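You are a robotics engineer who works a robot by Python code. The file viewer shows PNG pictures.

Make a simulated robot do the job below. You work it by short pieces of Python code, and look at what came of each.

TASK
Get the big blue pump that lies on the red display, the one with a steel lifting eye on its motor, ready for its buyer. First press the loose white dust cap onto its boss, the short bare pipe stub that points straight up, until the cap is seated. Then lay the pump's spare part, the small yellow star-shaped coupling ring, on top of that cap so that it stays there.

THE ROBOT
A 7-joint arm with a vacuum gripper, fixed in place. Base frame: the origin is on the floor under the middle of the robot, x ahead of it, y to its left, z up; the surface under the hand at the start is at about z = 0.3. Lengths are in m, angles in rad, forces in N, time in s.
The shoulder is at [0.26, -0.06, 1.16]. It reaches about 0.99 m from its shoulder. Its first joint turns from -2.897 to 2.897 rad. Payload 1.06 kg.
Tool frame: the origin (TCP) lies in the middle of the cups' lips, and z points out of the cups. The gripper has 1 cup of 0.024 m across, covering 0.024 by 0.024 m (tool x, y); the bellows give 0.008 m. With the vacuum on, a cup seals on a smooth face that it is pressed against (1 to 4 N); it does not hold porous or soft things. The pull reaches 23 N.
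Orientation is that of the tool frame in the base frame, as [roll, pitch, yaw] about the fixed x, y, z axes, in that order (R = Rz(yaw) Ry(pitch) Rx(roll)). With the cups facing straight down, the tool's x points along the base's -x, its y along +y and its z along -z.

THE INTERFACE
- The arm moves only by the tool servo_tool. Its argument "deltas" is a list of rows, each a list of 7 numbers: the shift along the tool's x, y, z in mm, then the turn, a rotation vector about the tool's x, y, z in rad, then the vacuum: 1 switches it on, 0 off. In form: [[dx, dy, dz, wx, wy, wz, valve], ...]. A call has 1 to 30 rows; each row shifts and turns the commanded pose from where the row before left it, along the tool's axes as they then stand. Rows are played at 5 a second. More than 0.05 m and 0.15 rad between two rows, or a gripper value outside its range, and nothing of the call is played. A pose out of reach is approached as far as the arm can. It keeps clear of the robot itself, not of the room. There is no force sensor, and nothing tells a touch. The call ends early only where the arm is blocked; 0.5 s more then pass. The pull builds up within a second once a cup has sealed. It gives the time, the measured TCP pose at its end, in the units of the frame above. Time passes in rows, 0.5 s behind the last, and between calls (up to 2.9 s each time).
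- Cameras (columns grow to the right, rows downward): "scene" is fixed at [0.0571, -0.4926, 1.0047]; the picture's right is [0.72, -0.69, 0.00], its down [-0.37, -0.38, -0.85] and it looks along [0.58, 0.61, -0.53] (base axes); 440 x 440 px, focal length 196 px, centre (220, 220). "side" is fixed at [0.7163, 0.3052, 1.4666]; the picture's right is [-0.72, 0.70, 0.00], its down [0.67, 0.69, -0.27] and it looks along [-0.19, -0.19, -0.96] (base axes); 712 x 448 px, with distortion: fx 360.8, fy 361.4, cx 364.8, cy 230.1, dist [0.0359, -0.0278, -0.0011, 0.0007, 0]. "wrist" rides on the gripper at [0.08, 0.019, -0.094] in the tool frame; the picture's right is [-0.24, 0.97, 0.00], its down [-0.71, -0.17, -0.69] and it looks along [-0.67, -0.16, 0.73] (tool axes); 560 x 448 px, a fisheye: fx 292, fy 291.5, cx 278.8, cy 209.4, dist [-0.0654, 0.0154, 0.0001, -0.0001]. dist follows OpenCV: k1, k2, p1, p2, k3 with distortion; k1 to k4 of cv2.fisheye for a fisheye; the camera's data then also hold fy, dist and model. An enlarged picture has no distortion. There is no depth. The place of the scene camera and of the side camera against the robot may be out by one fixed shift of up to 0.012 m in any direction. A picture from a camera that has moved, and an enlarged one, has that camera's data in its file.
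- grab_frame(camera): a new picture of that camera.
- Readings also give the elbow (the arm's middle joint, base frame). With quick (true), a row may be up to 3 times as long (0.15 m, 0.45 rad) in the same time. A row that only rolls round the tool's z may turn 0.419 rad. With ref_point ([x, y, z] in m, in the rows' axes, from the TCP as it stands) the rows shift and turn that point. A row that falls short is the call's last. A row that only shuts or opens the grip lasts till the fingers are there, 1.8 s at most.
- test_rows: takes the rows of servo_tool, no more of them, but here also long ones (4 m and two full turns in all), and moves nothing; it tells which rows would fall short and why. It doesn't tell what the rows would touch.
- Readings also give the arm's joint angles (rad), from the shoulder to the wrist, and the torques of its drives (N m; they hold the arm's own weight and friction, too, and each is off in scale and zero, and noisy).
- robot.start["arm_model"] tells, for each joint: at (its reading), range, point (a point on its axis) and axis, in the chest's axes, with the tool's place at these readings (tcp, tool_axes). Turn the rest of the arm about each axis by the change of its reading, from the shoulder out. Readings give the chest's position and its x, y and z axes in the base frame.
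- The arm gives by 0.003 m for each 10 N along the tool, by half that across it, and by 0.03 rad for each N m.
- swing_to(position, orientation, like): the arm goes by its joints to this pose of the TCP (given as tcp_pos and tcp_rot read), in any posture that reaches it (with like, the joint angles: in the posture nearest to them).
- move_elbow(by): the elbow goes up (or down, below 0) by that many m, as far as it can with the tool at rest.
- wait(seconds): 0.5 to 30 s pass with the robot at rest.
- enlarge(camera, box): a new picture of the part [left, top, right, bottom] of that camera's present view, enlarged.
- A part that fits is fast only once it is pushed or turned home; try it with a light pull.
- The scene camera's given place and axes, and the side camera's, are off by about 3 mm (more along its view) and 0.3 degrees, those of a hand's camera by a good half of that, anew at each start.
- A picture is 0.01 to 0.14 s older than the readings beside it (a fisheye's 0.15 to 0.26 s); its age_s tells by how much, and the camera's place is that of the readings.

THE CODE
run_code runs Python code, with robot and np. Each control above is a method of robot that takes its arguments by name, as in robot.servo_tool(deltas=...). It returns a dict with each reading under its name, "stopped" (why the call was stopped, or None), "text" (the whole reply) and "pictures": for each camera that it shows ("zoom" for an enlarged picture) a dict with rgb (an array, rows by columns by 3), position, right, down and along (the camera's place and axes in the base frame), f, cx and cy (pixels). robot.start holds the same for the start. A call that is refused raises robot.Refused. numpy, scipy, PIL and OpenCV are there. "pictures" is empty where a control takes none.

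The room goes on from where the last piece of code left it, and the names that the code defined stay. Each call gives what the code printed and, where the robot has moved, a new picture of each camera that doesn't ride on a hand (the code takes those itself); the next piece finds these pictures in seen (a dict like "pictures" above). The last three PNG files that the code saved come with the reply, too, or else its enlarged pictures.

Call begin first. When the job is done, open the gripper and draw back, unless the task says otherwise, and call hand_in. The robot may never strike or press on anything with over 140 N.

Request:
begin()

```text
The code runs in /workdir/runs/start0.
t: 0.0
tcp_pos: [0.5377, -0.1062, 0.7548]
tcp_rot: [3.141, -0.002, 3.141]
joint angles: [0.218, 1.112, 0.234, 2.335, 0.63, -0.36, -0.712]
joint torques: [1.06, -12.07, 2.37, 2.43, 0.27, 0.05, 0.01]
elbow: [0.6426, -0.1349, 1.3082]
chest position: [0.2618, 0.0002, 1.1599]
chest axes: [[1.0, -0.0004, -0.0012], [0.0004, 1.0, 0.0004], [0.0012, -0.0004, 1.0]]
at 0 s; pictures: scene, side
```

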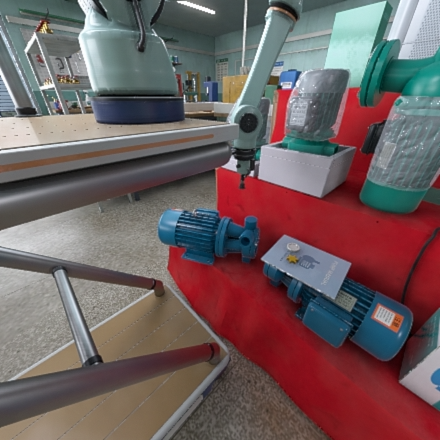

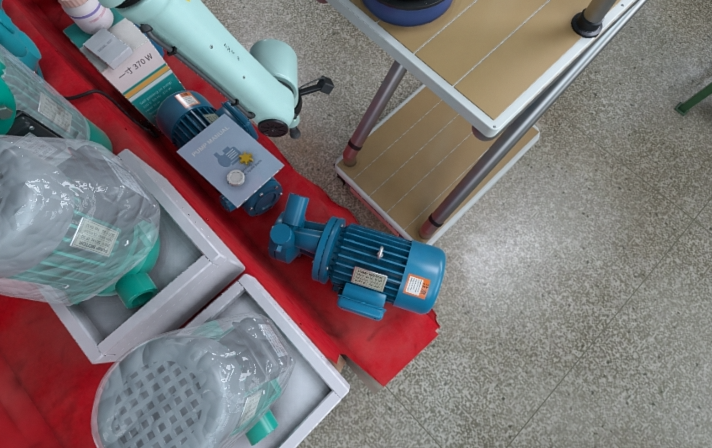

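```python
from PIL import Image
import json
print(robot.start.keys())
print(robot.start['arm_model'])
print(robot.start['text'])
r=robot.enlarge(camera='side',box=[170,100,320,250]); Image.fromarray(r['pictures']['zoom']['rgb']).save('a.png')
print({k:v for k,v in r['pictures']['zoom'].items() if k!='rgb'}, r['pictures']['zoom']['rgb'].shape)
r=robot.enlarge(camera='side',box=[250,170,460,340]); Image.fromarray(r['pictures']['zoom']['rgb']).save('b.png')
r=robot.grab_frame(camera='wrist'); Image.fromarray(r['pictures']['wrist']['rgb']).save('c.png')
print({k:v for k,v in r['pictures']['wrist'].items() if k!='rgb'})
```

```text
dict_keys(['stopped', 'text', 't', 'tcp_pos', 'tcp_rot', 'joint angles', 'joint torques', 'elbow', 'chest position', 'chest axes', 'pictures', 'arm_model'])
{'at': [0.21869, 1.11265, 0.233, 2.3349, 0.62971, -0.35919, -0.71209], 'range': [[-2.86234, 2.86234], [-1.46608, 2.05949], [-2.56563, 2.56563], [0.03491, 2.56563], [-2.86234, 2.86234], [-2.00713, 2.00713], [-3.00197, 3.00197]], 'point': [[-0.0012, -0.0596, -0.1493], [-0.0014, -0.0596, 0.0007], [0.1072, -0.0837, 0.0556], [0.379, -0.1347, 0.1495], [0.3858, -0.1097, 0.0284], [0.2752, -0.104, -0.2051], [0.2752, -0.104, -0.2751]], 'axis': [[0.0012, -0.0004, -1.0], [0.2169, 0.9762, -0.0001], [0.875, -0.1943, 0.4434], [0.1111, 0.972, 0.2069], [-0.2651, 0.2296, -0.9365], [0.6538, 0.7567, 0.0004], [0.0009, -0.0002, -1.0]], 'slides': [False, False, False, False, False, False, False], 'tcp': [0.2753, -0.104, -0.4031], 'tool_axes': [[-1.0, 0.0004, -0.0009], [0.0004, 1.0, -0.0002], [0.0009, -0.0002, -1.0]]}
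t: 0.0
tcp_pos: [0.5377, -0.1062, 0.7548]
tcp_rot: [3.141, -0.002, 3.141]
joint angles: [0.218, 1.112, 0.234, 2.335, 0.63, -0.36, -0.712]
joint torques: [1.06, -12.07, 2.37, 2.43, 0.27, 0.05, 0.01]
elbow: [0.6426, -0.1349, 1.3082]
chest position: [0.2618, 0.0002, 1.1599]
chest axes: [[1.0, -0.0004, -0.0012], [0.0004, 1.0, 0.0004], [0.0012, -0.0004, 1.0]]
{'position': array([0.7163, 0.3052, 1.4666]), 'right': array([-0.7187,  0.6953,  0.    ]), 'down': array([ 0.6693,  0.6918, -0.271 ]), 'along': array([-0.1884, -0.1947, -0.9626]), 'f': 1086.8, 'cx': 714.5, 'cy': 389.0, 'age_s': 0.105} (449, 712, 3)
{'position': array([ 0.4579, -0.0854,  0.8504]), 'right': array([2.357e-01, 9.719e-01, 7.000e-04]), 'down': array([ 0.709 , -0.1724,  0.6838]), 'along': array([ 0.6646, -0.1607, -0.7297]), 'f': 292.0, 'cx': 278.8, 'cy': 209.4, 'fy': 291.5, 'dist': array([-0.0654,  0.0154,  0.0001, -0.0001]), 'model': 'fisheye', 'age_s': 0.211}
at 0 s; pictures: a.png, b.png, c.png
```

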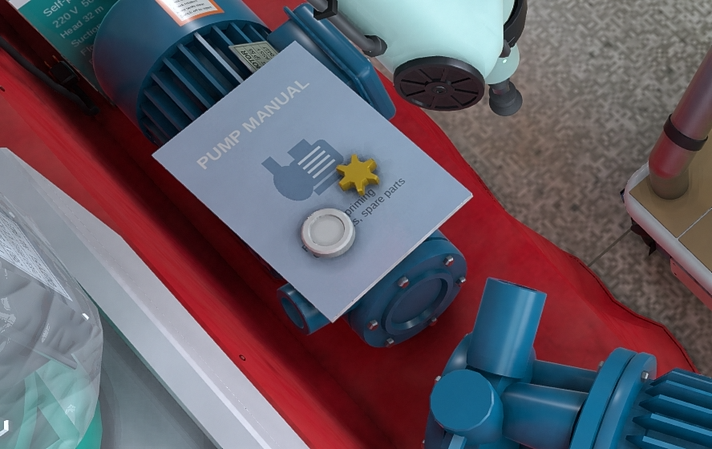

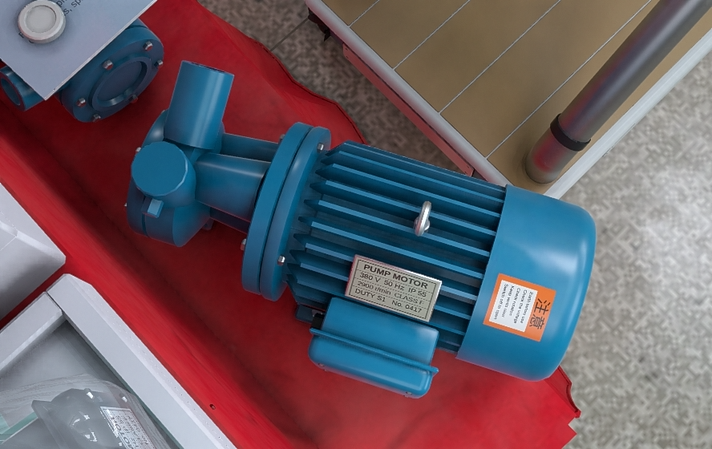

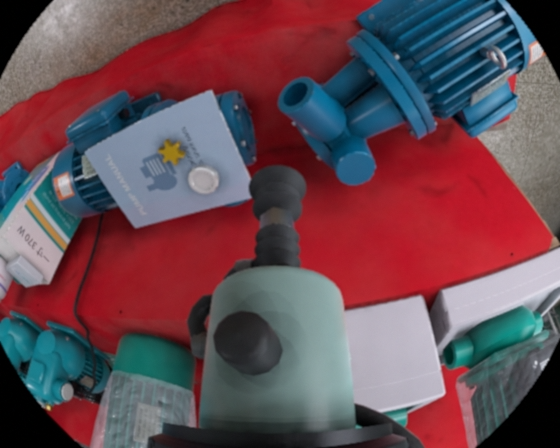

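```python
def enl(cam,box,name=None):
    r=robot.enlarge(camera=cam,box=box); p=r['pictures']['zoom']
    if name: Image.fromarray(p['rgb']).save(name)
    return p
def show(p): print({k:v for k,v in p.items() if k!='rgb'}, p['rgb'].shape)
e1=enl('scene',[150,190,270,290],'a.png'); show(e1)
e2=enl('scene',[255,220,335,300],'b.png'); show(e2)
e3=enl('wrist',[140,60,400,220],'c.png'); show(e3)
```

```text
{'position': array([ 0.0571, -0.4926,  1.0047]), 'right': array([ 0.7238, -0.6901,  0.    ]), 'down': array([-0.3666, -0.3845, -0.8472]), 'along': array([ 0.5846,  0.6132, -0.5313]), 'f': 720.5, 'cx': 256.7, 'cy': 146.7, 'age_s': 0.076} (440, 440, 3)
{'position': array([ 0.0571, -0.4926,  1.0047]), 'right': array([ 0.7238, -0.6901,  0.    ]), 'down': array([-0.3666, -0.3845, -0.8472]), 'along': array([ 0.5846,  0.6132, -0.5313]), 'f': 1080.7, 'cx': -192.5, 'cy': 0.0, 'age_s': 0.076} (440, 440, 3)
{'position': array([ 0.4579, -0.0854,  0.8504]), 'right': array([2.357e-01, 9.719e-01, 7.000e-04]), 'down': array([ 0.709 , -0.1724,  0.6838]), 'along': array([ 0.6646, -0.1607, -0.7297]), 'f': 507.6, 'cx': 302.7, 'cy': 432.9, 'age_s': 0.211} (560, 560, 3)
at 0 s; pictures: a.png, b.png, c.png
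```

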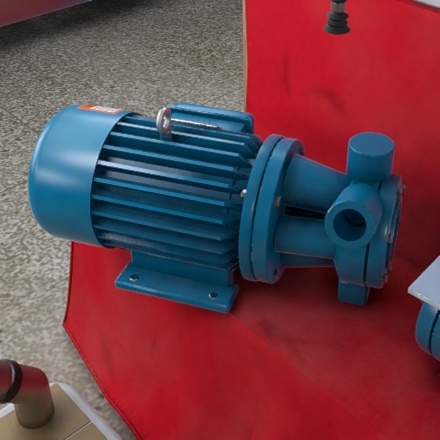

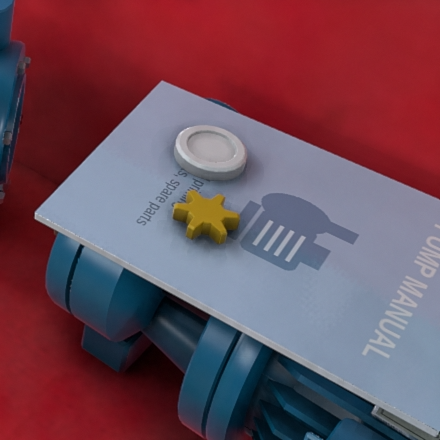

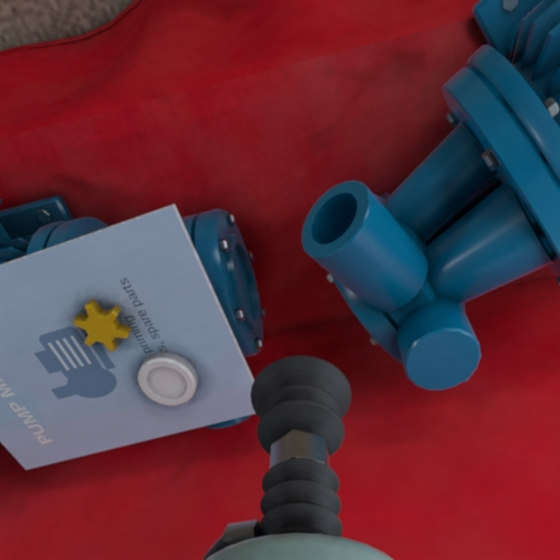

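```python
def ray(p,u,v):
    d=p['right']*(u-p['cx'])/p['f']+p['down']*(v-p['cy'])/p['f']+p['along']
    return np.array(p['position']),d/np.linalg.norm(d)
def tri(rs):
    A=np.zeros((3,3));b=np.zeros(3)
    for o,d in rs:
        M=np.eye(3)-np.outer(d,d);A+=M;b+=M@o
    x=np.linalg.solve(A,b)
    return x,[np.linalg.norm(np.cross(x-o,d)) for o,d in rs]
def proj(p,X):
    d=np.array(X)-p['position']; z=d@p['along']
    return np.array([p['cx']+p['f']*(d@p['right'])/z,p['cy']+p['f']*(d@p['down'])/z])
s1=enl('side',[170,100,320,250])
np.set_printoptions(precision=4,suppress=True)
for n,a,b,c,ee in [('cap',(328,230),(210,146),(167,379),e2),('star',(358,173),(206,211),(102,324),e2),('boss',(464,399),(372,143),(442,358),e1),
   ('m1',(472,195),(35,214),(175,205),e2),('m2',(333,322),(162,81),(258,400),e2)]:
    print(n,tri([ray(s1,*a),ray(ee,*b),ray(e3,*c)]))
    print('   ',tri([ray(s1,*a),ray(ee,*b)]),tri([ray(s1,*a),ray(e3,*c)]))
```

```text
cap (array([ 0.6833, -0.2583,  0.5051]), [np.float64(0.00230830262983811), np.float64(0.0029180390996982465), np.float64(0.0009004694978705312)])
    (array([ 0.6828, -0.2584,  0.5048]), [np.float64(0.0025807526537241616), np.float64(0.002580752653724034)]) (array([ 0.6842, -0.2591,  0.5059]), [np.float64(0.0009406350677365654), np.float64(0.0009406350677366396)])
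star (array([ 0.6245, -0.2883,  0.5004]), [np.float64(0.0020712195488481982), np.float64(0.002423191048680988), np.float64(0.0007783214365676692)])
    (array([ 0.624 , -0.2885,  0.5003]), [np.float64(0.002207405915762134), np.float64(0.002207405915761923)]) (array([ 0.6253, -0.2889,  0.5011]), [np.float64(0.0009735790094600664), np.float64(0.0009735790094598948)])
boss (array([ 0.6997, -0.0337,  0.5256]), [np.float64(0.0010476889438688056), np.float64(0.002919305430520524), np.float64(0.0020798668070700073)])
    (array([ 0.6988, -0.0336,  0.5246]), [np.float64(0.0018709175409809074), np.float64(0.0018709175409808217)]) (array([ 0.7003, -0.0341,  0.5279]), [np.float64(0.0002813190710100184), np.float64(0.00028131907101008446)])
m1 (array([ 0.5572, -0.2014,  0.4831]), [np.float64(0.0023868523706003933), np.float64(0.0038267784683785407), np.float64(0.0023121144062106676)])
    (array([ 0.5557, -0.2017,  0.4828]), [np.float64(0.0029118635943159495), np.float64(0.00291186359431603)]) (array([ 0.5583, -0.2004,  0.4888]), [np.float64(0.0006686340512771962), np.float64(0.000668634051277118)])
m2 (array([ 0.7362, -0.1899,  0.4952]), [np.float64(0.003421543421829309), np.float64(0.0034563330718246146), np.float64(0.004937450349201623)])
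    (array([ 0.7385, -0.1873,  0.496 ]), [np.float64(0.0017049346240431249), np.float64(0.0017049346240431125)]) (array([ 0.74  , -0.1956,  0.4845]), [np.float64(0.0009008324169937596), np.float64(0.0009008324169937046)])
at 0 s; pictures: 008_zoom.png
```

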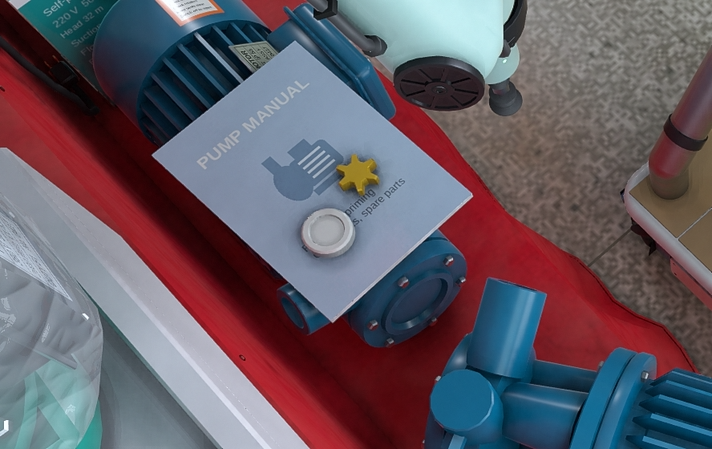

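```python
s2=enl('side',[205,140,275,200],'a.png'); show(s2)
s3=enl('side',[255,195,335,275],'b.png'); show(s3)
e4=enl('scene',[225,205,275,265],'c.png'); show(e4)
```

```text
{'position': array([0.7163, 0.3052, 1.4666]), 'right': array([-0.7187,  0.6953,  0.    ]), 'down': array([ 0.6693,  0.6918, -0.271 ]), 'along': array([-0.1884, -0.1947, -0.9626]), 'f': 2715.4, 'cx': 1290.7, 'cy': 673.4, 'age_s': 0.105} (449, 712, 3)
{'position': array([0.7163, 0.3052, 1.4666]), 'right': array([-0.7187,  0.6953,  0.    ]), 'down': array([ 0.6693,  0.6918, -0.271 ]), 'along': array([-0.1884, -0.1947, -0.9626]), 'f': 2030.2, 'cx': 747.8, 'cy': 196.9, 'age_s': 0.105} (449, 712, 3)
{'position': array([ 0.0571, -0.4926,  1.0047]), 'right': array([ 0.7238, -0.6901,  0.    ]), 'down': array([-0.3666, -0.3845, -0.8472]), 'along': array([ 0.5846,  0.6132, -0.5313]), 'f': 1441.0, 'cx': 0.0, 'cy': 110.0, 'age_s': 0.076} (440, 440, 3)
at 0 s; pictures: a.png, b.png, c.png
```

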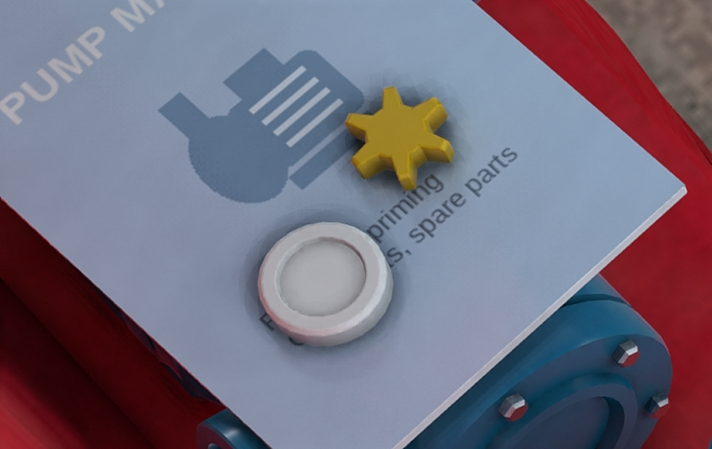

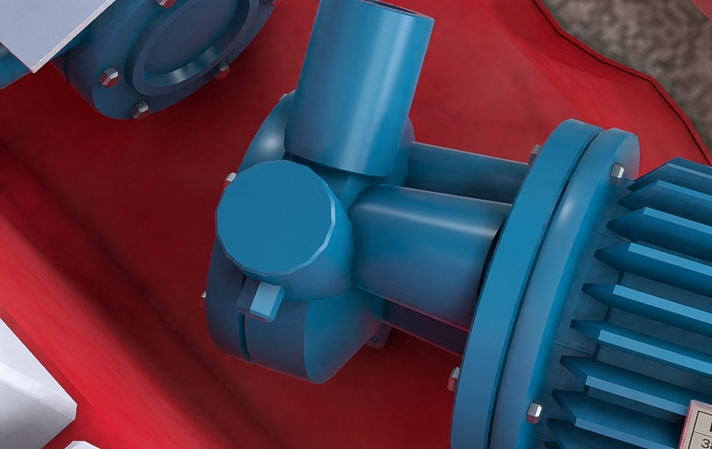

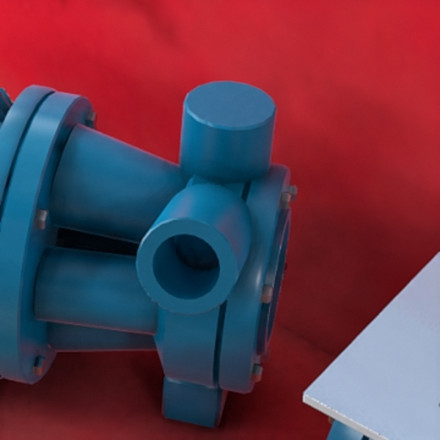

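```python
s4=enl('side',[0,80,400,448],'a.png'); show(s4)
e5=enl('scene',[220,30,440,250],'b.png'); show(e5)
w2=enl('wrist',[100,200,560,448],'c.png'); show(w2)
```

```text
{'position': array([0.7163, 0.3052, 1.4666]), 'right': array([-0.7187,  0.6953,  0.    ]), 'down': array([ 0.6693,  0.6918, -0.271 ]), 'along': array([-0.1884, -0.1947, -0.9626]), 'f': 439.3, 'cx': 451.6, 'cy': 181.3, 'age_s': 0.105} (449, 712, 3)
{'position': array([ 0.0571, -0.4926,  1.0047]), 'right': array([ 0.7238, -0.6901,  0.    ]), 'down': array([-0.3666, -0.3845, -0.8472]), 'along': array([ 0.5846,  0.6132, -0.5313]), 'f': 393.0, 'cx': 0.0, 'cy': 380.0, 'age_s': 0.076} (440, 440, 3)
{'position': array([ 0.4579, -0.0854,  0.8504]), 'right': array([0.2357, 0.9719, 0.0007]), 'down': array([ 0.709 , -0.1724,  0.6838]), 'along': array([ 0.6646, -0.1607, -0.7297]), 'f': 171.2, 'cx': 192.7, 'cy': 192.7, 'age_s': 0.211} (560, 560, 3)
at 0 s; pictures: a.png, b.png, c.png
```

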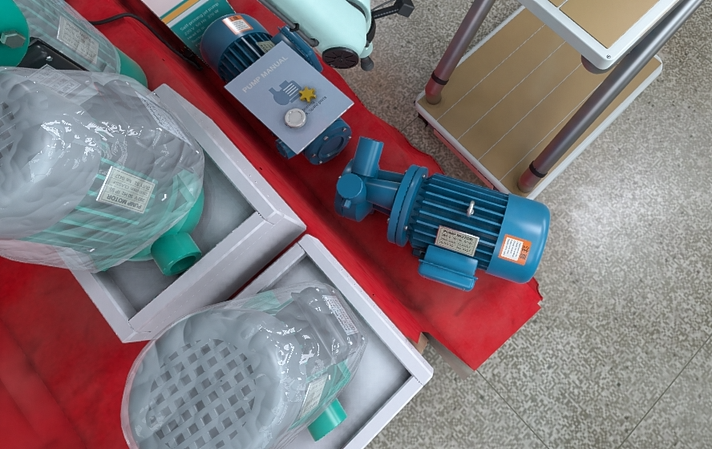

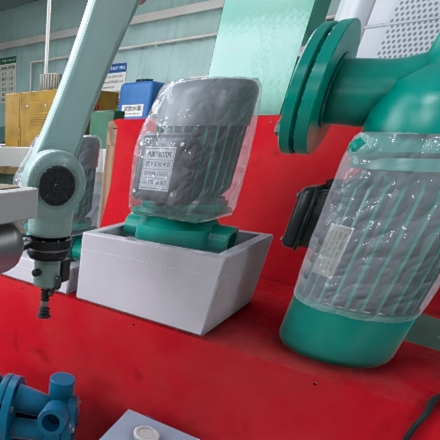

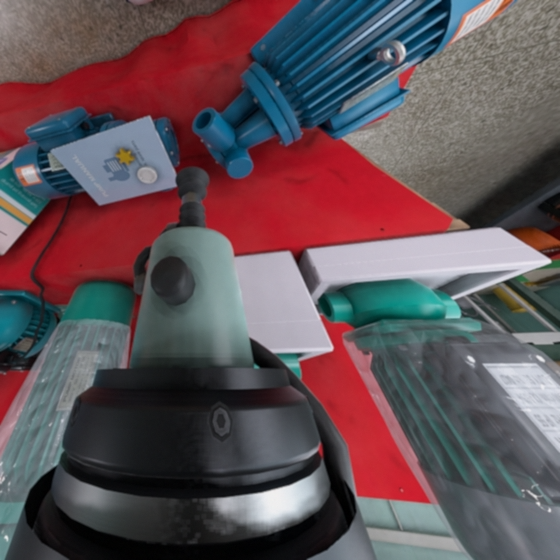

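```python
print(tri([ray(s4,306,227),ray(e5,83,233),ray(w2,333,349)]))
print(tri([ray(s4,163,84),ray(e5,222,256)]))
from scipy.spatial.transform import Rotation as Rot
state={'pos':np.array(robot.start['tcp_pos']),'rot':np.array(robot.start['tcp_rot']),'valve':0}
def RM(rpy): return Rot.from_euler('xyz',rpy).as_matrix()
def Rdown(yaw=np.pi): return RM([np.pi,0,yaw])
def upd(r,verbose=True):
    state['pos']=np.array(r['tcp_pos']);state['rot']=np.array(r['tcp_rot']);state['r']=r
    if verbose: print('t',r['t'],'pos',r['tcp_pos'],'rot',r['tcp_rot'],'stop',r['stopped'],'\n  q',r['joint angles'],'tau',r['joint torques'],'elb',r['elbow'])
    return r
def rows_to(p0,R0,p1,R1,step=0.03,astep=0.1,valve=0):
    p0=np.array(p0,float);p1=np.array(p1,float)
    rv=Rot.from_matrix(R0.T@R1).as_rotvec()
    n=int(max(1,np.ceil(np.linalg.norm(p1-p0)/step-1e-6),np.ceil(np.linalg.norm(rv)/astep-1e-6)))
    rows=[];R=R0.copy()
    for i in range(n):
        d=R.T@((p1-p0)/n)*1000
        rows.append([*map(float,d),*map(float,rv/n),valve]); R=R@Rot.from_rotvec(rv/n).as_matrix()
    return rows
rows=rows_to(state['pos'],RM(state['rot']),[0.66,-0.25,0.62],Rdown())
print(robot.test_rows(deltas=rows)['text'])
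rows=rows_to(state['pos'],RM(state['rot']),[0.683,-0.258,0.49],Rdown())
print(robot.test_rows(deltas=rows)['text'])
rows=rows_to(state['pos'],RM(state['rot']),[0.70,-0.034,0.51],Rdown())
print(robot.test_rows(deltas=rows)['text'])
```

```text
(array([0.808 , 0.0448, 0.8171]), [np.float64(0.029860672808243192), np.float64(0.010462908310923582), np.float64(0.019906102626554647)])
(array([ 0.8108, -0.2607,  0.8275]), [np.float64(0.003056402842852655), np.float64(0.003056402842852804)])
every row is in reach
every row is in reach
every row is in reach
at 0 s; pictures: scene, side
```

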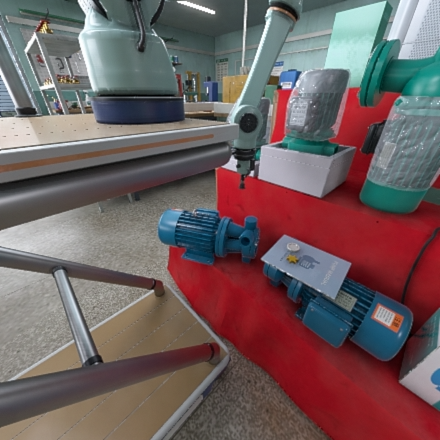

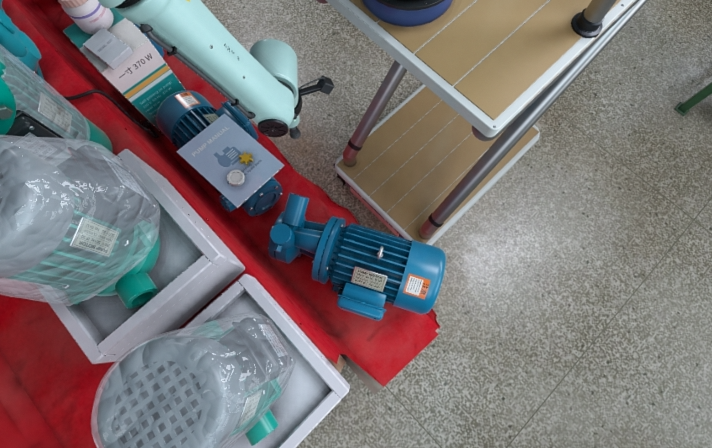

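```python
def goto(p,R=None,step=0.03,astep=0.1,valve=None,verbose=True):
    if valve is None: valve=state['valve']
    state['valve']=valve
    R0=RM(state['rot'])
    if R is None: R=Rdown()
    rows=rows_to(state['pos'],R0,p,R,step,astep,valve)
    while rows:
        r=robot.servo_tool(deltas=rows[:30]); rows=rows[30:]
        upd(r,verbose and not rows)
        if r['stopped']: print('STOPPED',r['stopped']); break
    return r
def wrist(name=None):
    r=robot.grab_frame(camera='wrist'); p=r['pictures']['wrist']
    if name: Image.fromarray(p['rgb']).save(name)
    return p
r=goto([0.66,-0.25,0.62]); print(r['text'])
robot.wait(seconds=0.5)
w=wrist('a.png'); show(w)
```

```text
t 2.8 pos [0.6589, -0.2484, 0.6211] rot [3.139, -0.002, 3.139] stop None 
  q [0.288, 1.415, -0.012, 1.7, 0.428, 0.03, -0.716] tau [0.76, -15.33, -0.39, -0.3, 0.09, 0.14, -0.01] elb [0.6585, -0.1778, 1.1872]
t: 2.8
tcp_pos: [0.6589, -0.2484, 0.6211]
tcp_rot: [3.139, -0.002, 3.139]
joint angles: [0.288, 1.415, -0.012, 1.7, 0.428, 0.03, -0.716]
joint torques: [0.76, -15.33, -0.39, -0.3, 0.09, 0.14, -0.01]
elbow: [0.6585, -0.1778, 1.1872]
joints allow a turn about the tool's z of: [4.363, -4.538]
chest position: [0.2618, 0.0, 1.1598]
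chest axes: [[1.0, 0.0, -0.0012], [0.0, 1.0, 0.0006], [0.0012, -0.0006, 1.0]]
{'position': array([ 0.5786, -0.2291,  0.7153]), 'right': array([0.2364, 0.9716, 0.0011]), 'down': array([ 0.7091, -0.1733,  0.6835]), 'along': array([ 0.6643, -0.1607, -0.7299]), 'f': 292.0, 'cx': 278.8, 'cy': 209.4, 'fy': 291.5, 'dist': array([-0.0654,  0.0154,  0.0001, -0.0001]), 'model': 'fisheye', 'age_s': 0.222} (448, 560, 3)
at 3 s; pictures: scene, side, a.png
```

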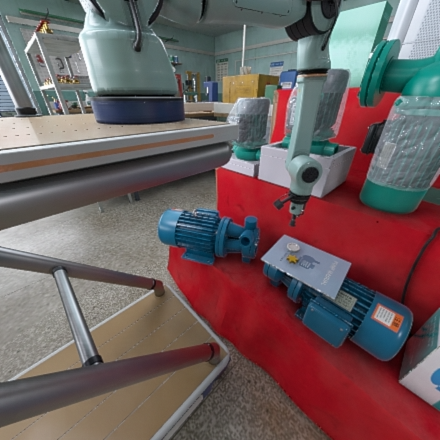

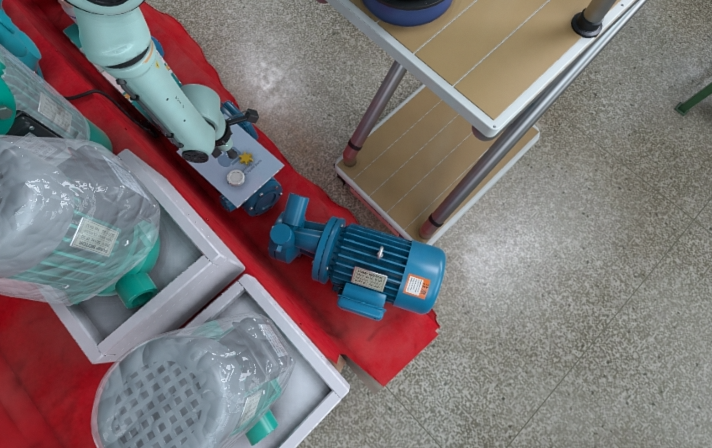

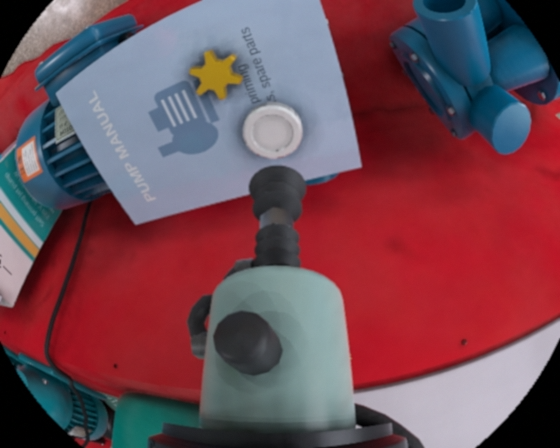

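```python
V={}
V['c1']=enl('wrist',[180,35,320,175],'a.png'); show(V['c1'])
V['m1']=enl('wrist',[40,0,380,240],'c.png')
r=goto([0.62,-0.26,0.55])
robot.wait(seconds=0.5)
w=wrist('b.png')
```

```text
{'position': array([ 0.5786, -0.2291,  0.7153]), 'right': array([0.2364, 0.9716, 0.0011]), 'down': array([ 0.7091, -0.1733,  0.6835]), 'along': array([ 0.6643, -0.1607, -0.7299]), 'f': 895.3, 'cx': 393.7, 'cy': 666.3, 'age_s': 0.222} (560, 560, 3)
t 4.3 pos [0.6198, -0.2623, 0.5501] rot [-3.139, 0.002, 3.141] stop None 
  q [0.374, 1.576, 0.021, 1.621, 0.375, -0.065, -0.747] tau [-0.14, -15.65, 0.56, -0.09, 0.12, -0.02, 0.02] elb [0.6444, -0.2106, 1.1186]
at 5 s; pictures: scene, side, a.png, c.png, b.png
```

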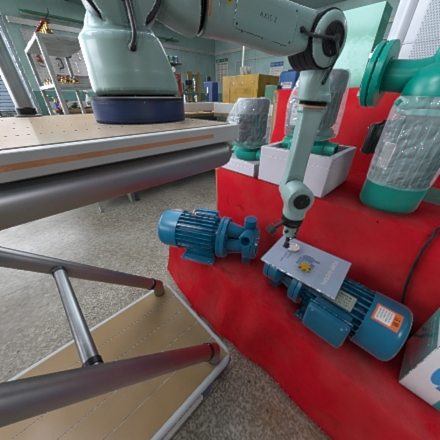

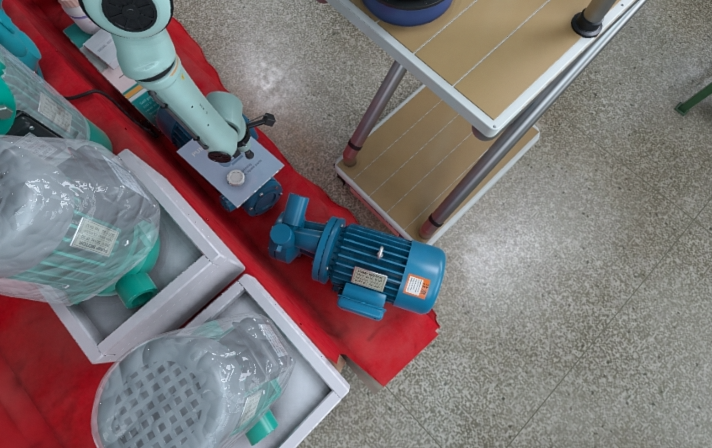

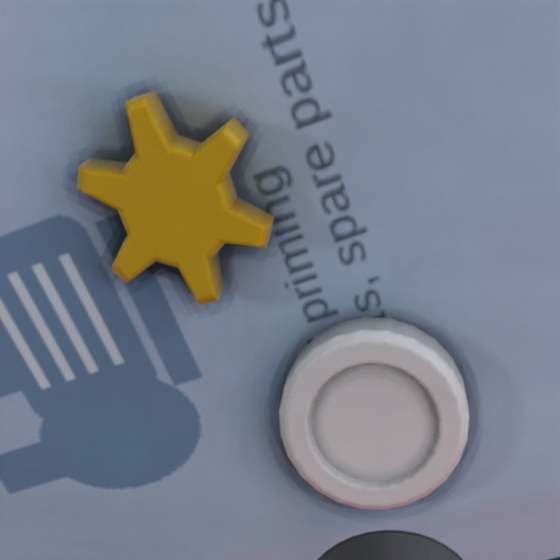

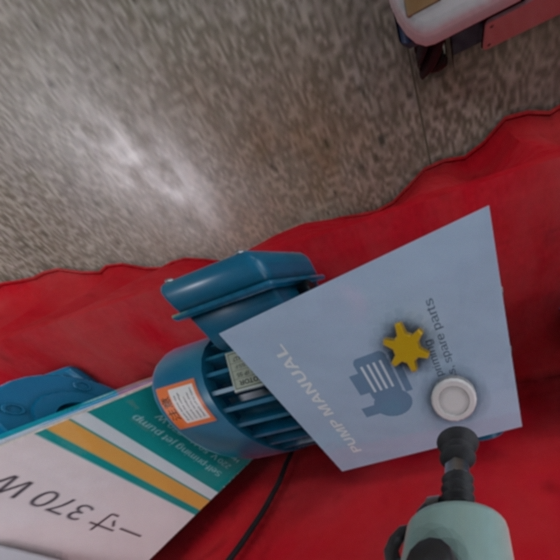

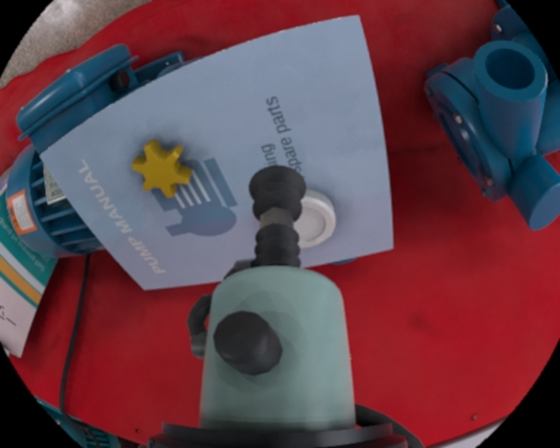

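```python
s5=enl('side',[170,100,320,250],'a.png')
e6=enl('scene',[255,220,335,300],'b.png')
V['m2']=enl('wrist',[100,110,350,280],'c.png'); show(V['m2'])
```

```text
{'position': array([ 0.5407, -0.2409,  0.6439]), 'right': array([ 0.2345,  0.9721, -0.0036]), 'down': array([ 0.7074, -0.1681,  0.6866]), 'along': array([ 0.6668, -0.1635, -0.727 ]), 'f': 542.5, 'cx': 417.5, 'cy': 316.0, 'age_s': 0.225} (560, 560, 3)
at 5 s; pictures: a.png, b.png, c.png
```

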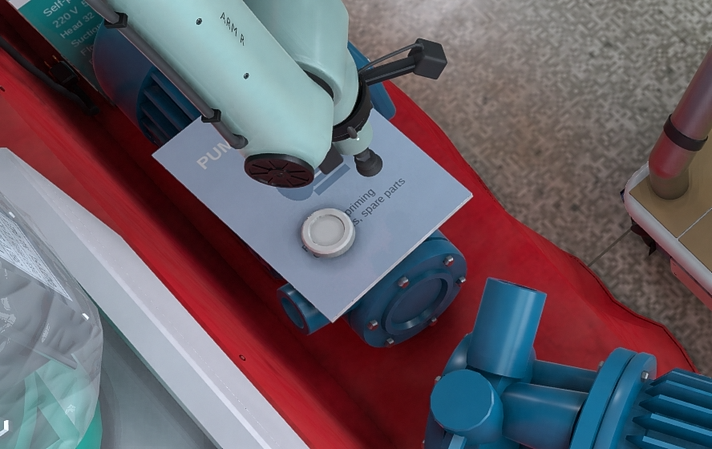

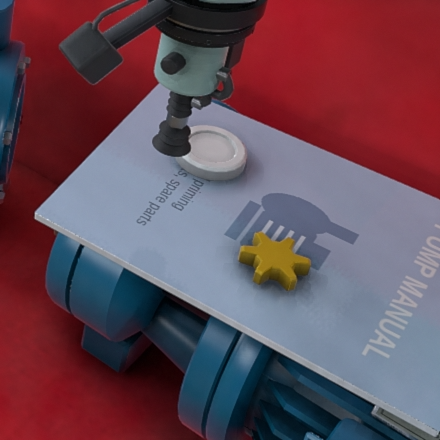

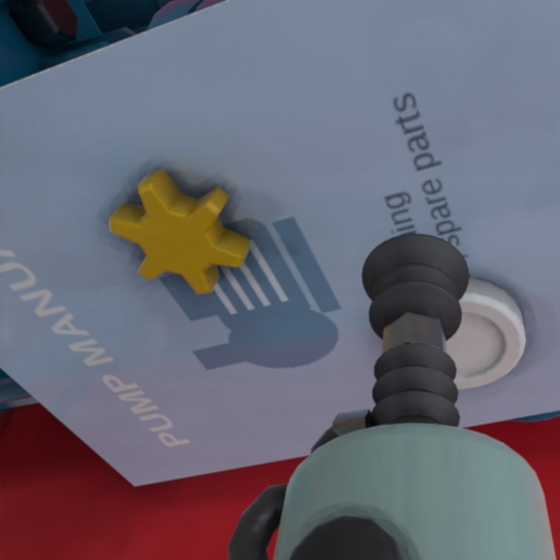

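```python
import cv2
def fproj(p,X):
    d=np.array(X)-p['position']; x,y,z=d@p['right'],d@p['down'],d@p['along']
    rr=np.hypot(x,y); th=np.arctan2(rr,z); k=p['dist']
    td=th*(1+k[0]*th**2+k[1]*th**4+k[2]*th**6+k[3]*th**8)
    return np.array([p['cx']+p['f']*td*x/rr,p['cy']+p['fy']*td*y/rr])
def look(X,half=50,name=None):
    w=wrist(); u,v=fproj(w,X)
    box=[int(max(0,u-half)),int(max(0,v-half)),int(min(560,u+half)),int(min(448,v+half))]
    p=enl('wrist',box,name); p['tcp']=state['pos'].copy(); p['R']=RM(state['rot']); return p
def montage(ims,name,cols=3):
    ims=[cv2.resize(i,(480,480)) if i.shape[0]==i.shape[1] else cv2.resize(i,(480,480)) for i in ims]
    while len(ims)%cols: ims.append(np.zeros_like(ims[0]))
    Image.fromarray(np.vstack([np.hstack(ims[i:i+cols]) for i in range(0,len(ims),cols)])).save(name)
cap0=np.array([0.683,-0.258,0.505])
CV=[V['c1']]
for p,yaw in [([0.69,-0.258,0.56],np.pi),([0.66,-0.21,0.555],np.pi),([0.683,-0.265,0.56],np.pi-1.2),([0.683,-0.25,0.56],np.pi+1.2)]:
    goto(p,Rdown(yaw),astep=0.14); upd(robot.wait(seconds=0.6),False)
    CV.append(look(cap0,60))
montage([c['rgb'] for c in CV],'a.png')
w=wrist('b.png')
```

```text
t 5.7 pos [0.6894, -0.2558, 0.5608] rot [-3.139, 0.001, 3.141] stop None 
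  q [0.253, 1.571, -0.045, 1.468, 0.391, 0.108, -0.642] tau [1.69, -16.09, 0.2, -0.62, 0.02, 0.0, -0.08] elb [0.6616, -0.1632, 1.1182]
t 7.1 pos [0.6599, -0.21, 0.5548] rot [3.141, -0.003, -3.141] stop None 
  q [0.215, 1.571, 0.002, 1.574, 0.426, -0.002, -0.642] tau [1.58, -15.42, 0.79, -0.61, -0.1, 0.16, -0.01] elb [0.6612, -0.1496, 1.1162]
t 9.9 pos [0.6836, -0.2652, 0.5617] rot [3.138, 0.005, 1.943] stop None 
  q [0.19, 1.599, -0.206, 1.388, 0.956, 0.25, 0.073] tau [0.73, -16.46, -1.94, -0.95, -0.07, 0.1, -0.06] elb [0.6647, -0.144, 1.1051]
t 14.5 pos [0.6839, -0.2503, 0.5585] rot [3.135, 0.007, -1.94] stop None 
  q [0.283, 1.56, 0.005, 1.593, -0.161, -0.007, -1.325] tau [0.42, -16.61, 0.48, -0.78, 0.03, 0.0, -0.02] elb [0.6569, -0.1743, 1.125]
at 15 s; pictures: scene, side, a.png, b.png
```

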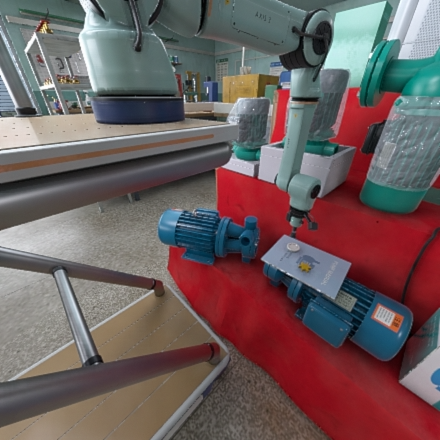

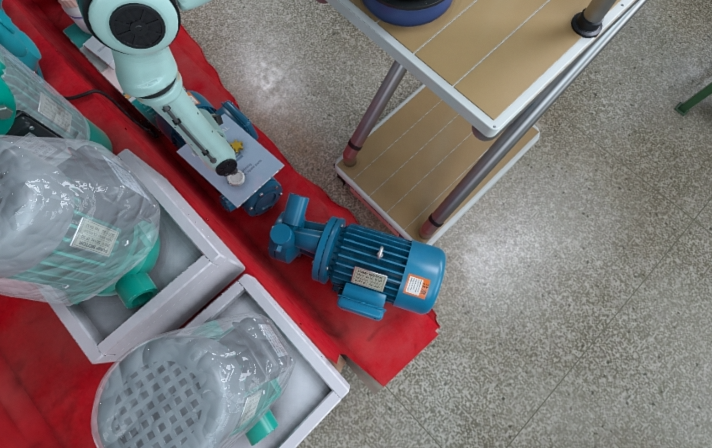

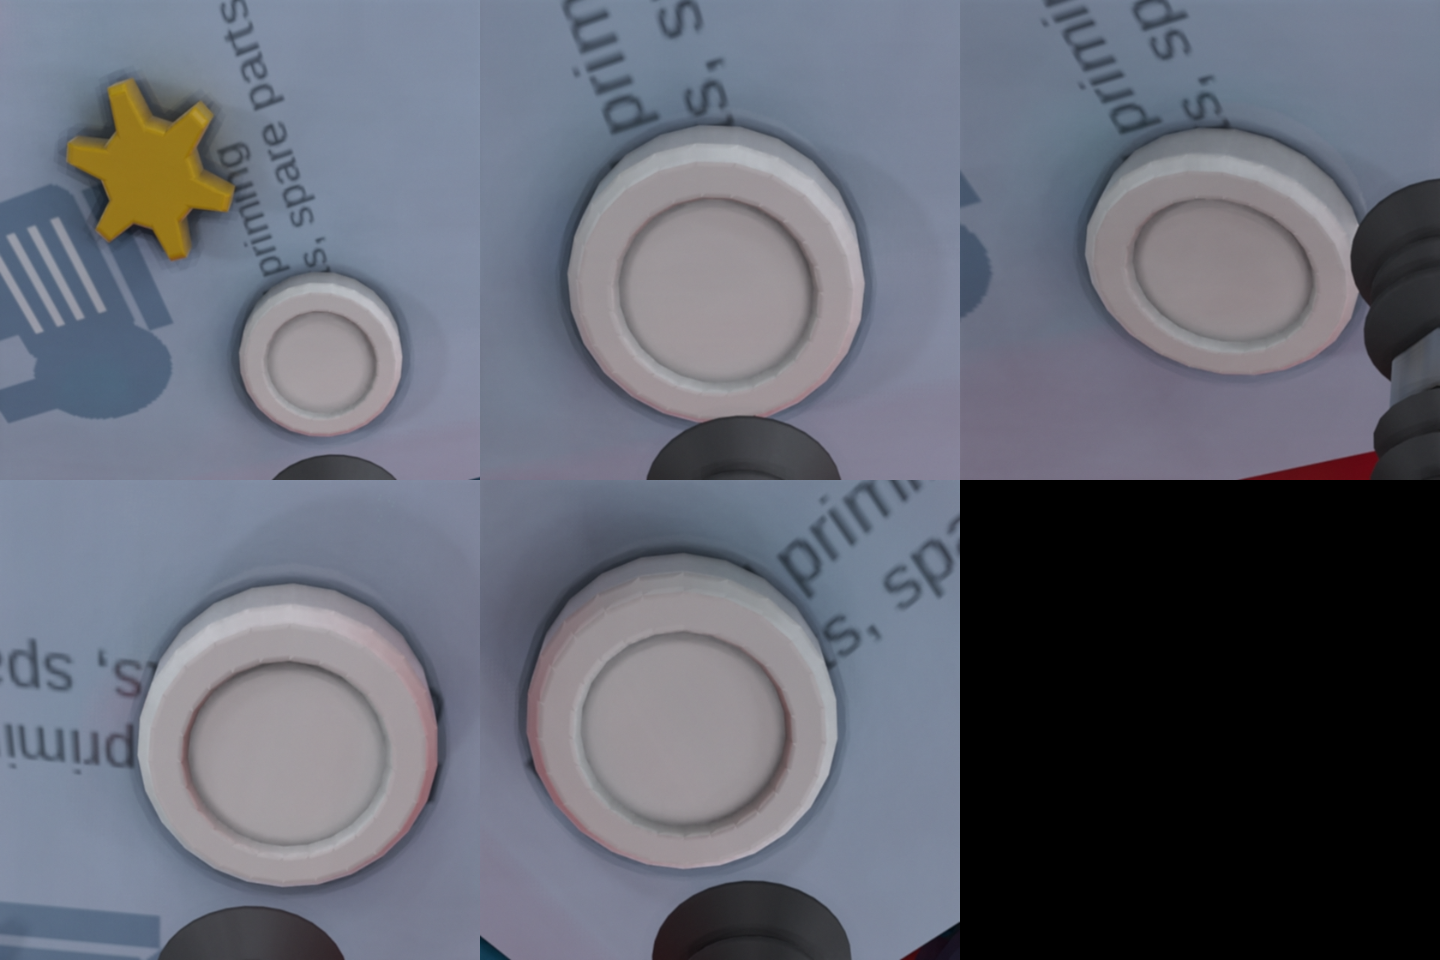

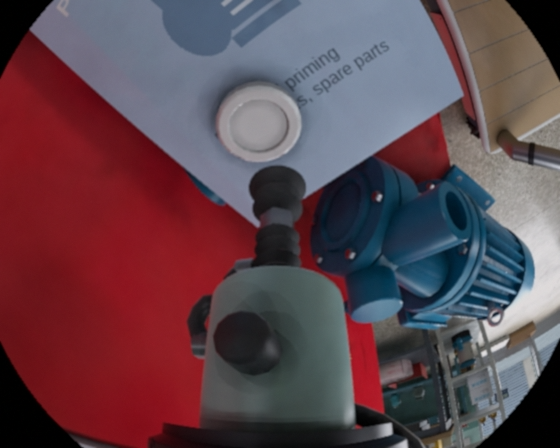

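```python
pts=[(321,366),(236,295),(261.5,273),(288,278.5),(202.5,255.5)]
rs=[ray(c,u*560/480,v*560/480) for c,(u,v) in zip(CV,pts)]
X,err=tri(rs); print(X,np.array(err)*1000)
print(tri(rs[1:]))
def rect(p,C,half=0.04,n=480,normal=None):
    # top-down: image right=+y... up=+x  (column -> -y, row -> -x)
    g=(np.arange(n)-(n-1)/2)/(n/2)*half
    A,B=np.meshgrid(g,g)
    P=np.stack([C[0]-B,C[1]-A,np.full_like(A,C[2])],-1)
    if normal is not None: P[...,2]=C[2]-(normal[0]*(P[...,0]-C[0])+normal[1]*(P[...,1]-C[1]))/normal[2]
    d=P-p['position']; z=d@p['along']
    u=p['cx']+p['f']*(d@p['right'])/z; v=p['cy']+p['f']*(d@p['down'])/z
    return cv2.remap(p['rgb'],u.astype(np.float32),v.astype(np.float32),cv2.INTER_CUBIC)
def rings(im,rads,half=0.04,col=(0,255,0)):
    n=im.shape[0]; im=im.copy(); c=(n-1)/2
    for r_ in rads:
        for a in np.arange(0,360,6):
            cv2.circle(im,(int(round(c+r_/half*n/2*np.cos(np.radians(a)))),int(round(c+r_/half*n/2*np.sin(np.radians(a))))),1,col,-1)
    cv2.drawMarker(im,(int(c),int(c)),col,cv2.MARKER_CROSS,12,1)
    return im
montage([rings(rect(c,X),[0.017,0.024]) for c in CV]+[rings(rect(s2,X),[0.017,0.024])],'a.png')
capX=X
```

```text
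[ 0.69   -0.2613  0.5002] [0.7263 0.0963 0.9505 0.7986 0.7493]
(array([ 0.6902, -0.2614,  0.5004]), [np.float64(0.00025969705672262126), np.float64(0.0007517982122550062), np.float64(0.0007130467617727563), np.float64(0.0009113098644196799)])
at 15 s; pictures: a.png
```

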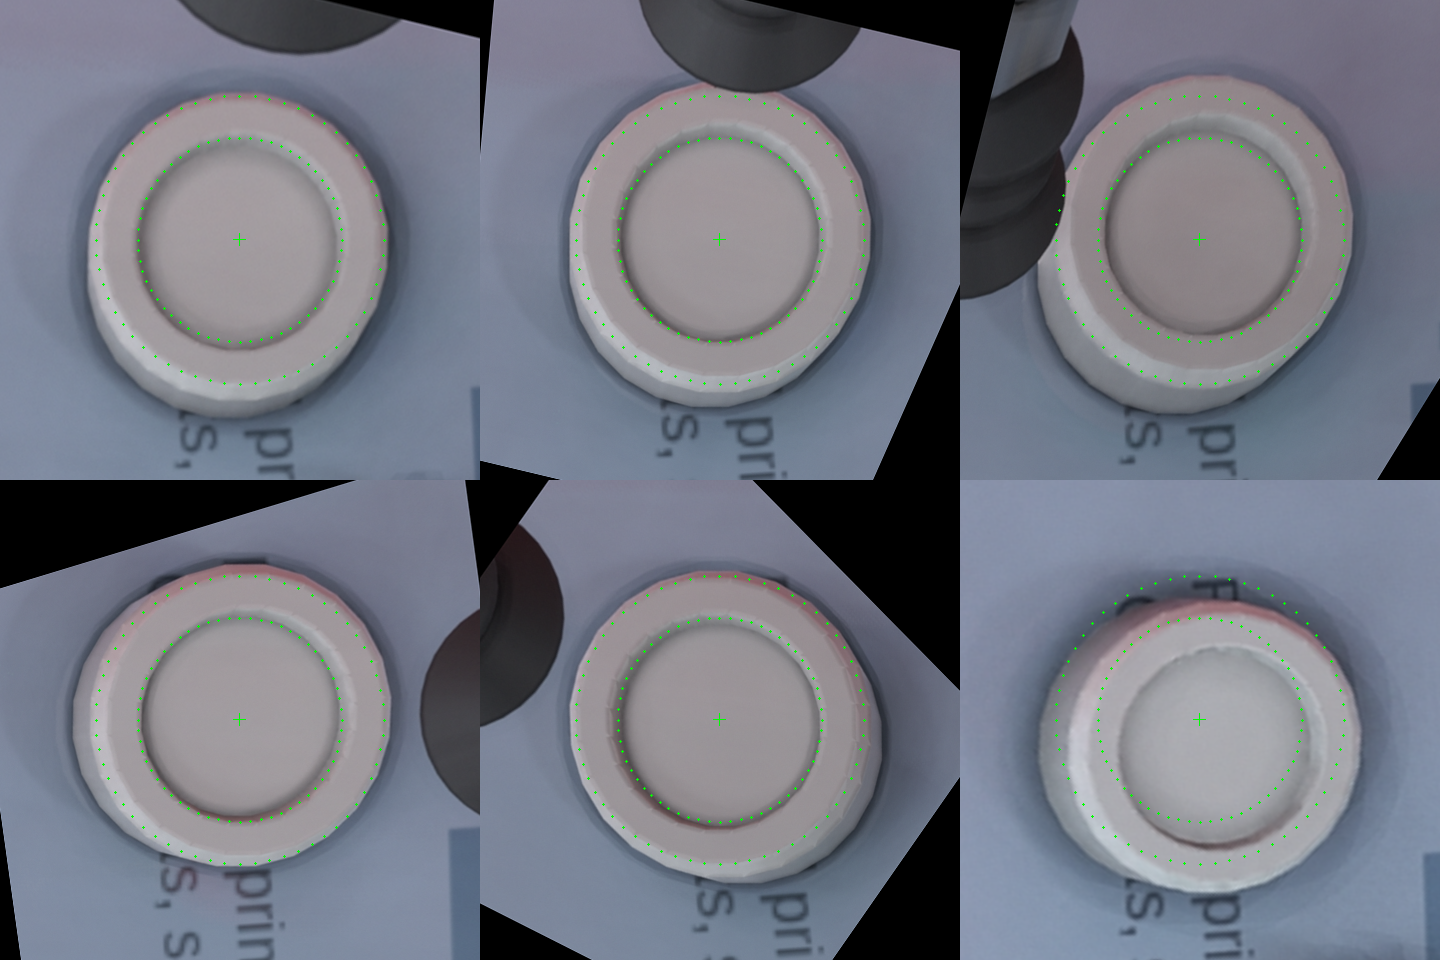

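```python
boss0=np.array([0.705,-0.037,0.522])
goto([0.68,-0.22,0.61],Rdown(np.pi+0.9),astep=0.14)
BV=[]
for p,yaw in [([0.70,-0.03,0.59],np.pi+1.0),([0.705,-0.037,0.59],np.pi),([0.675,0.01,0.58],np.pi),([0.675,-0.085,0.58],np.pi),([0.70,-0.045,0.59],np.pi-1.0)]:
    goto(p,Rdown(yaw),astep=0.14); upd(robot.wait(seconds=0.6),False)
    BV.append(look(boss0,65))
montage([c['rgb'] for c in BV],'a.png')
w=wrist('b.png')
```

```text
t 16.1 pos [0.6792, -0.2206, 0.6097] rot [-3.138, -0.002, -2.246] stop None 
  q [0.209, 1.436, -0.002, 1.731, 0.04, -0.028, -1.145] tau [0.96, -15.39, -0.44, -0.58, -0.04, 0.11, 0.04] elb [0.6657, -0.1472, 1.1726]
t 17.9 pos [0.6992, -0.03, 0.5903] rot [3.141, 0.002, -2.144] stop None 
  q [-0.215, 1.484, 0.007, 1.681, 0.176, -0.024, -0.96] tau [-0.38, -16.1, 0.37, -0.25, 0.11, 0.01, -0.01] elb [0.6661, 0.0302, 1.1569]
t 20.5 pos [0.7069, -0.0371, 0.5902] rot [3.141, 0.002, 3.141] stop None 
  q [-0.236, 1.499, -0.08, 1.557, 0.77, 0.115, -0.536] tau [1.48, -15.95, -0.41, -1.07, -0.1, 0.14, 0.07] elb [0.6621, 0.0308, 1.1498]
t 22.7 pos [0.6733, 0.0087, 0.5818] rot [-3.136, -0.006, -3.141] stop None 
  q [-0.319, 1.513, -0.038, 1.602, 0.812, 0.047, -0.496] tau [1.27, -15.87, -0.1, 0.0, -0.05, 0.01, -0.01] elb [0.6564, 0.0691, 1.1441]
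t 24.5 pos [0.6754, -0.084, 0.5775] rot [3.141, 0.0, 3.141] stop None 
  q [-0.07, 1.515, 0.0, 1.625, 0.688, 0.002, -0.618] tau [1.06, -15.06, -0.7, -0.53, 0.07, 0.1, -0.06] elb [0.6726, -0.0313, 1.1403]
t 27.2 pos [0.7004, -0.0461, 0.5888] rot [3.136, -0.001, 2.139] stop None 
  q [-0.271, 1.513, -0.185, 1.534, 1.133, 0.208, 0.14] tau [1.98, -15.8, -2.09, -1.69, -0.13, 0.17, 0.04] elb [0.6635, 0.0422, 1.1464]
at 28 s; pictures: scene, side, a.png, b.png
```

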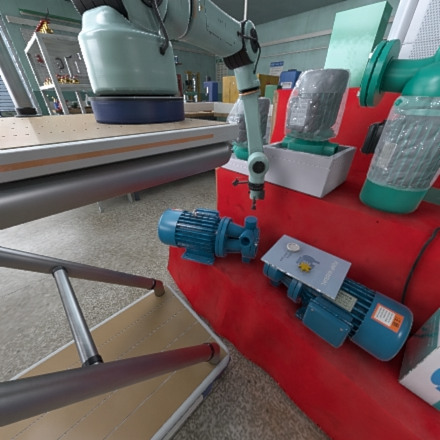

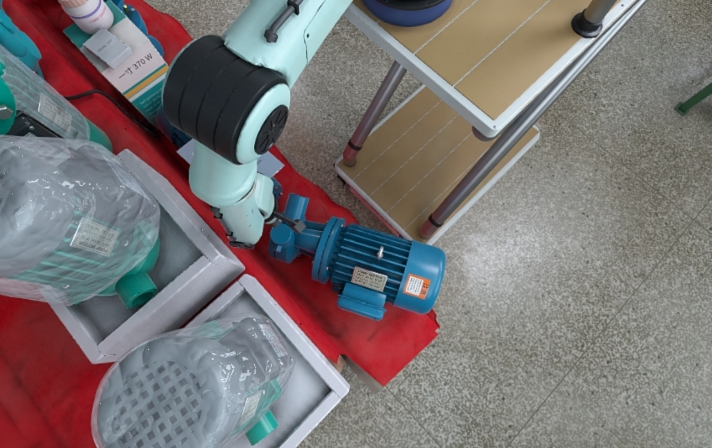

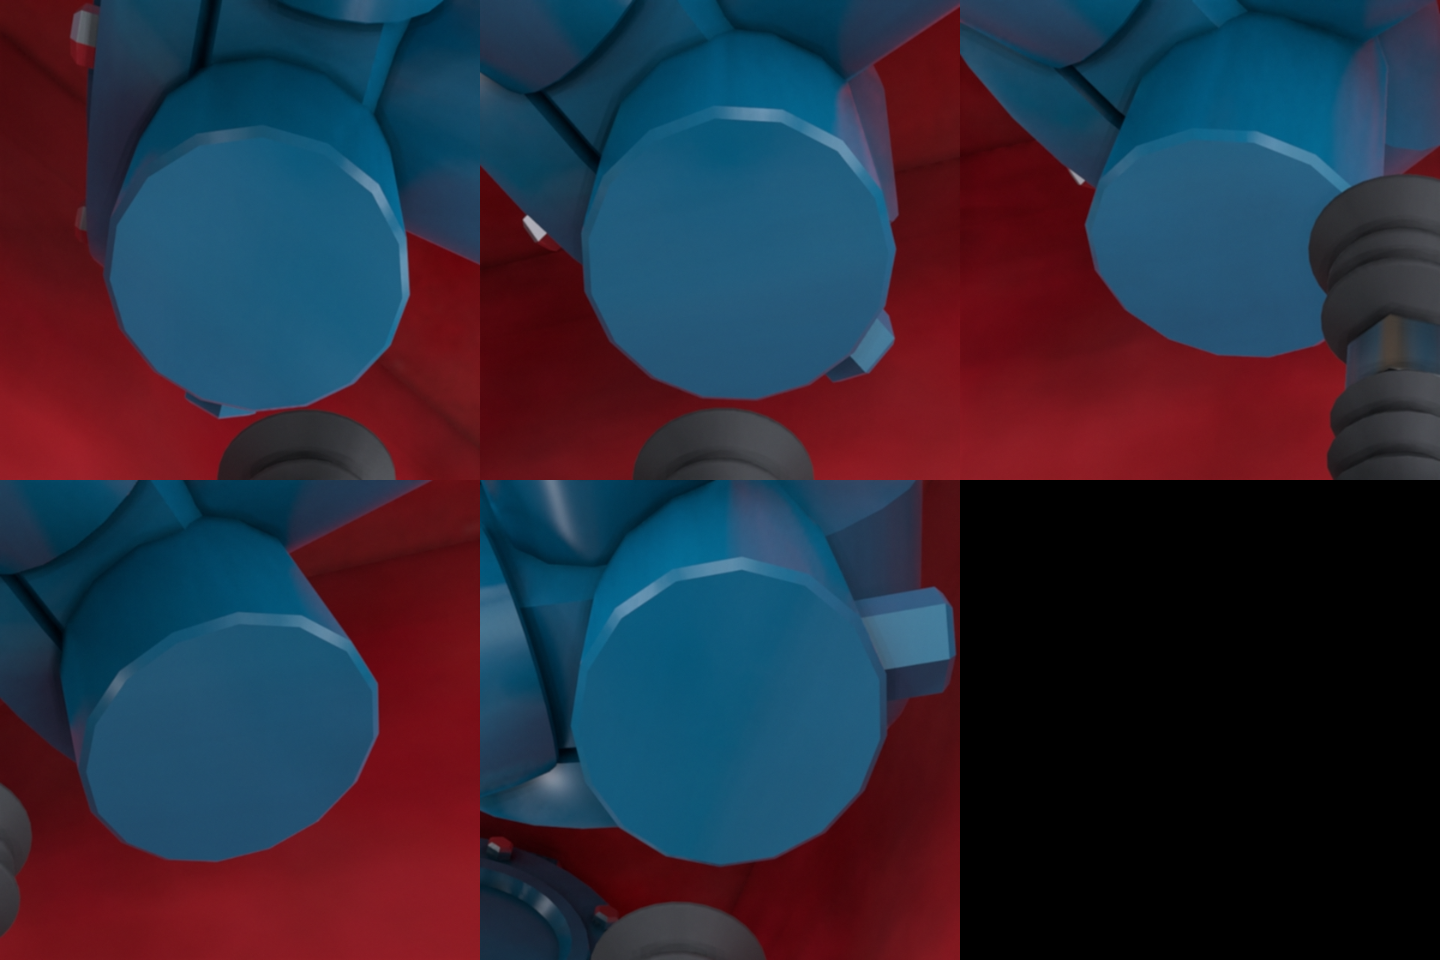

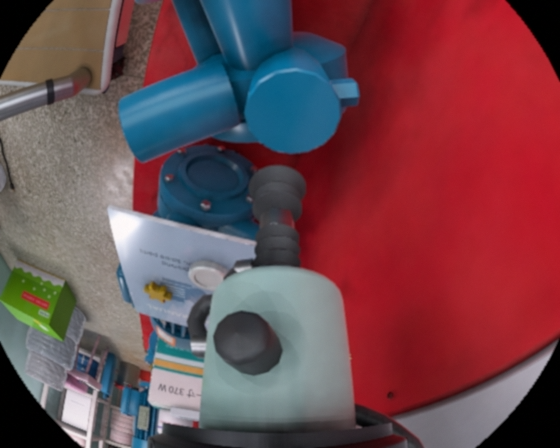

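```python
pts={0:(258,273),1:(259.5,259),3:(230,263),4:(249.5,237)}
rs=[ray(BV[i],u*560/480,v*560/480) for i,(u,v) in pts.items()]
X,err=tri(rs); print(X,np.array(err)*1000)
bossX=X
montage([rings(rect(c,X),[0.028]) for c in BV]+[rings(rect(s3,X),[0.028])],'a.png')
```

```text
[ 0.7066 -0.0331  0.5172] [1.5668 1.1498 2.1741 0.9292]
at 28 s; pictures: a.png
```

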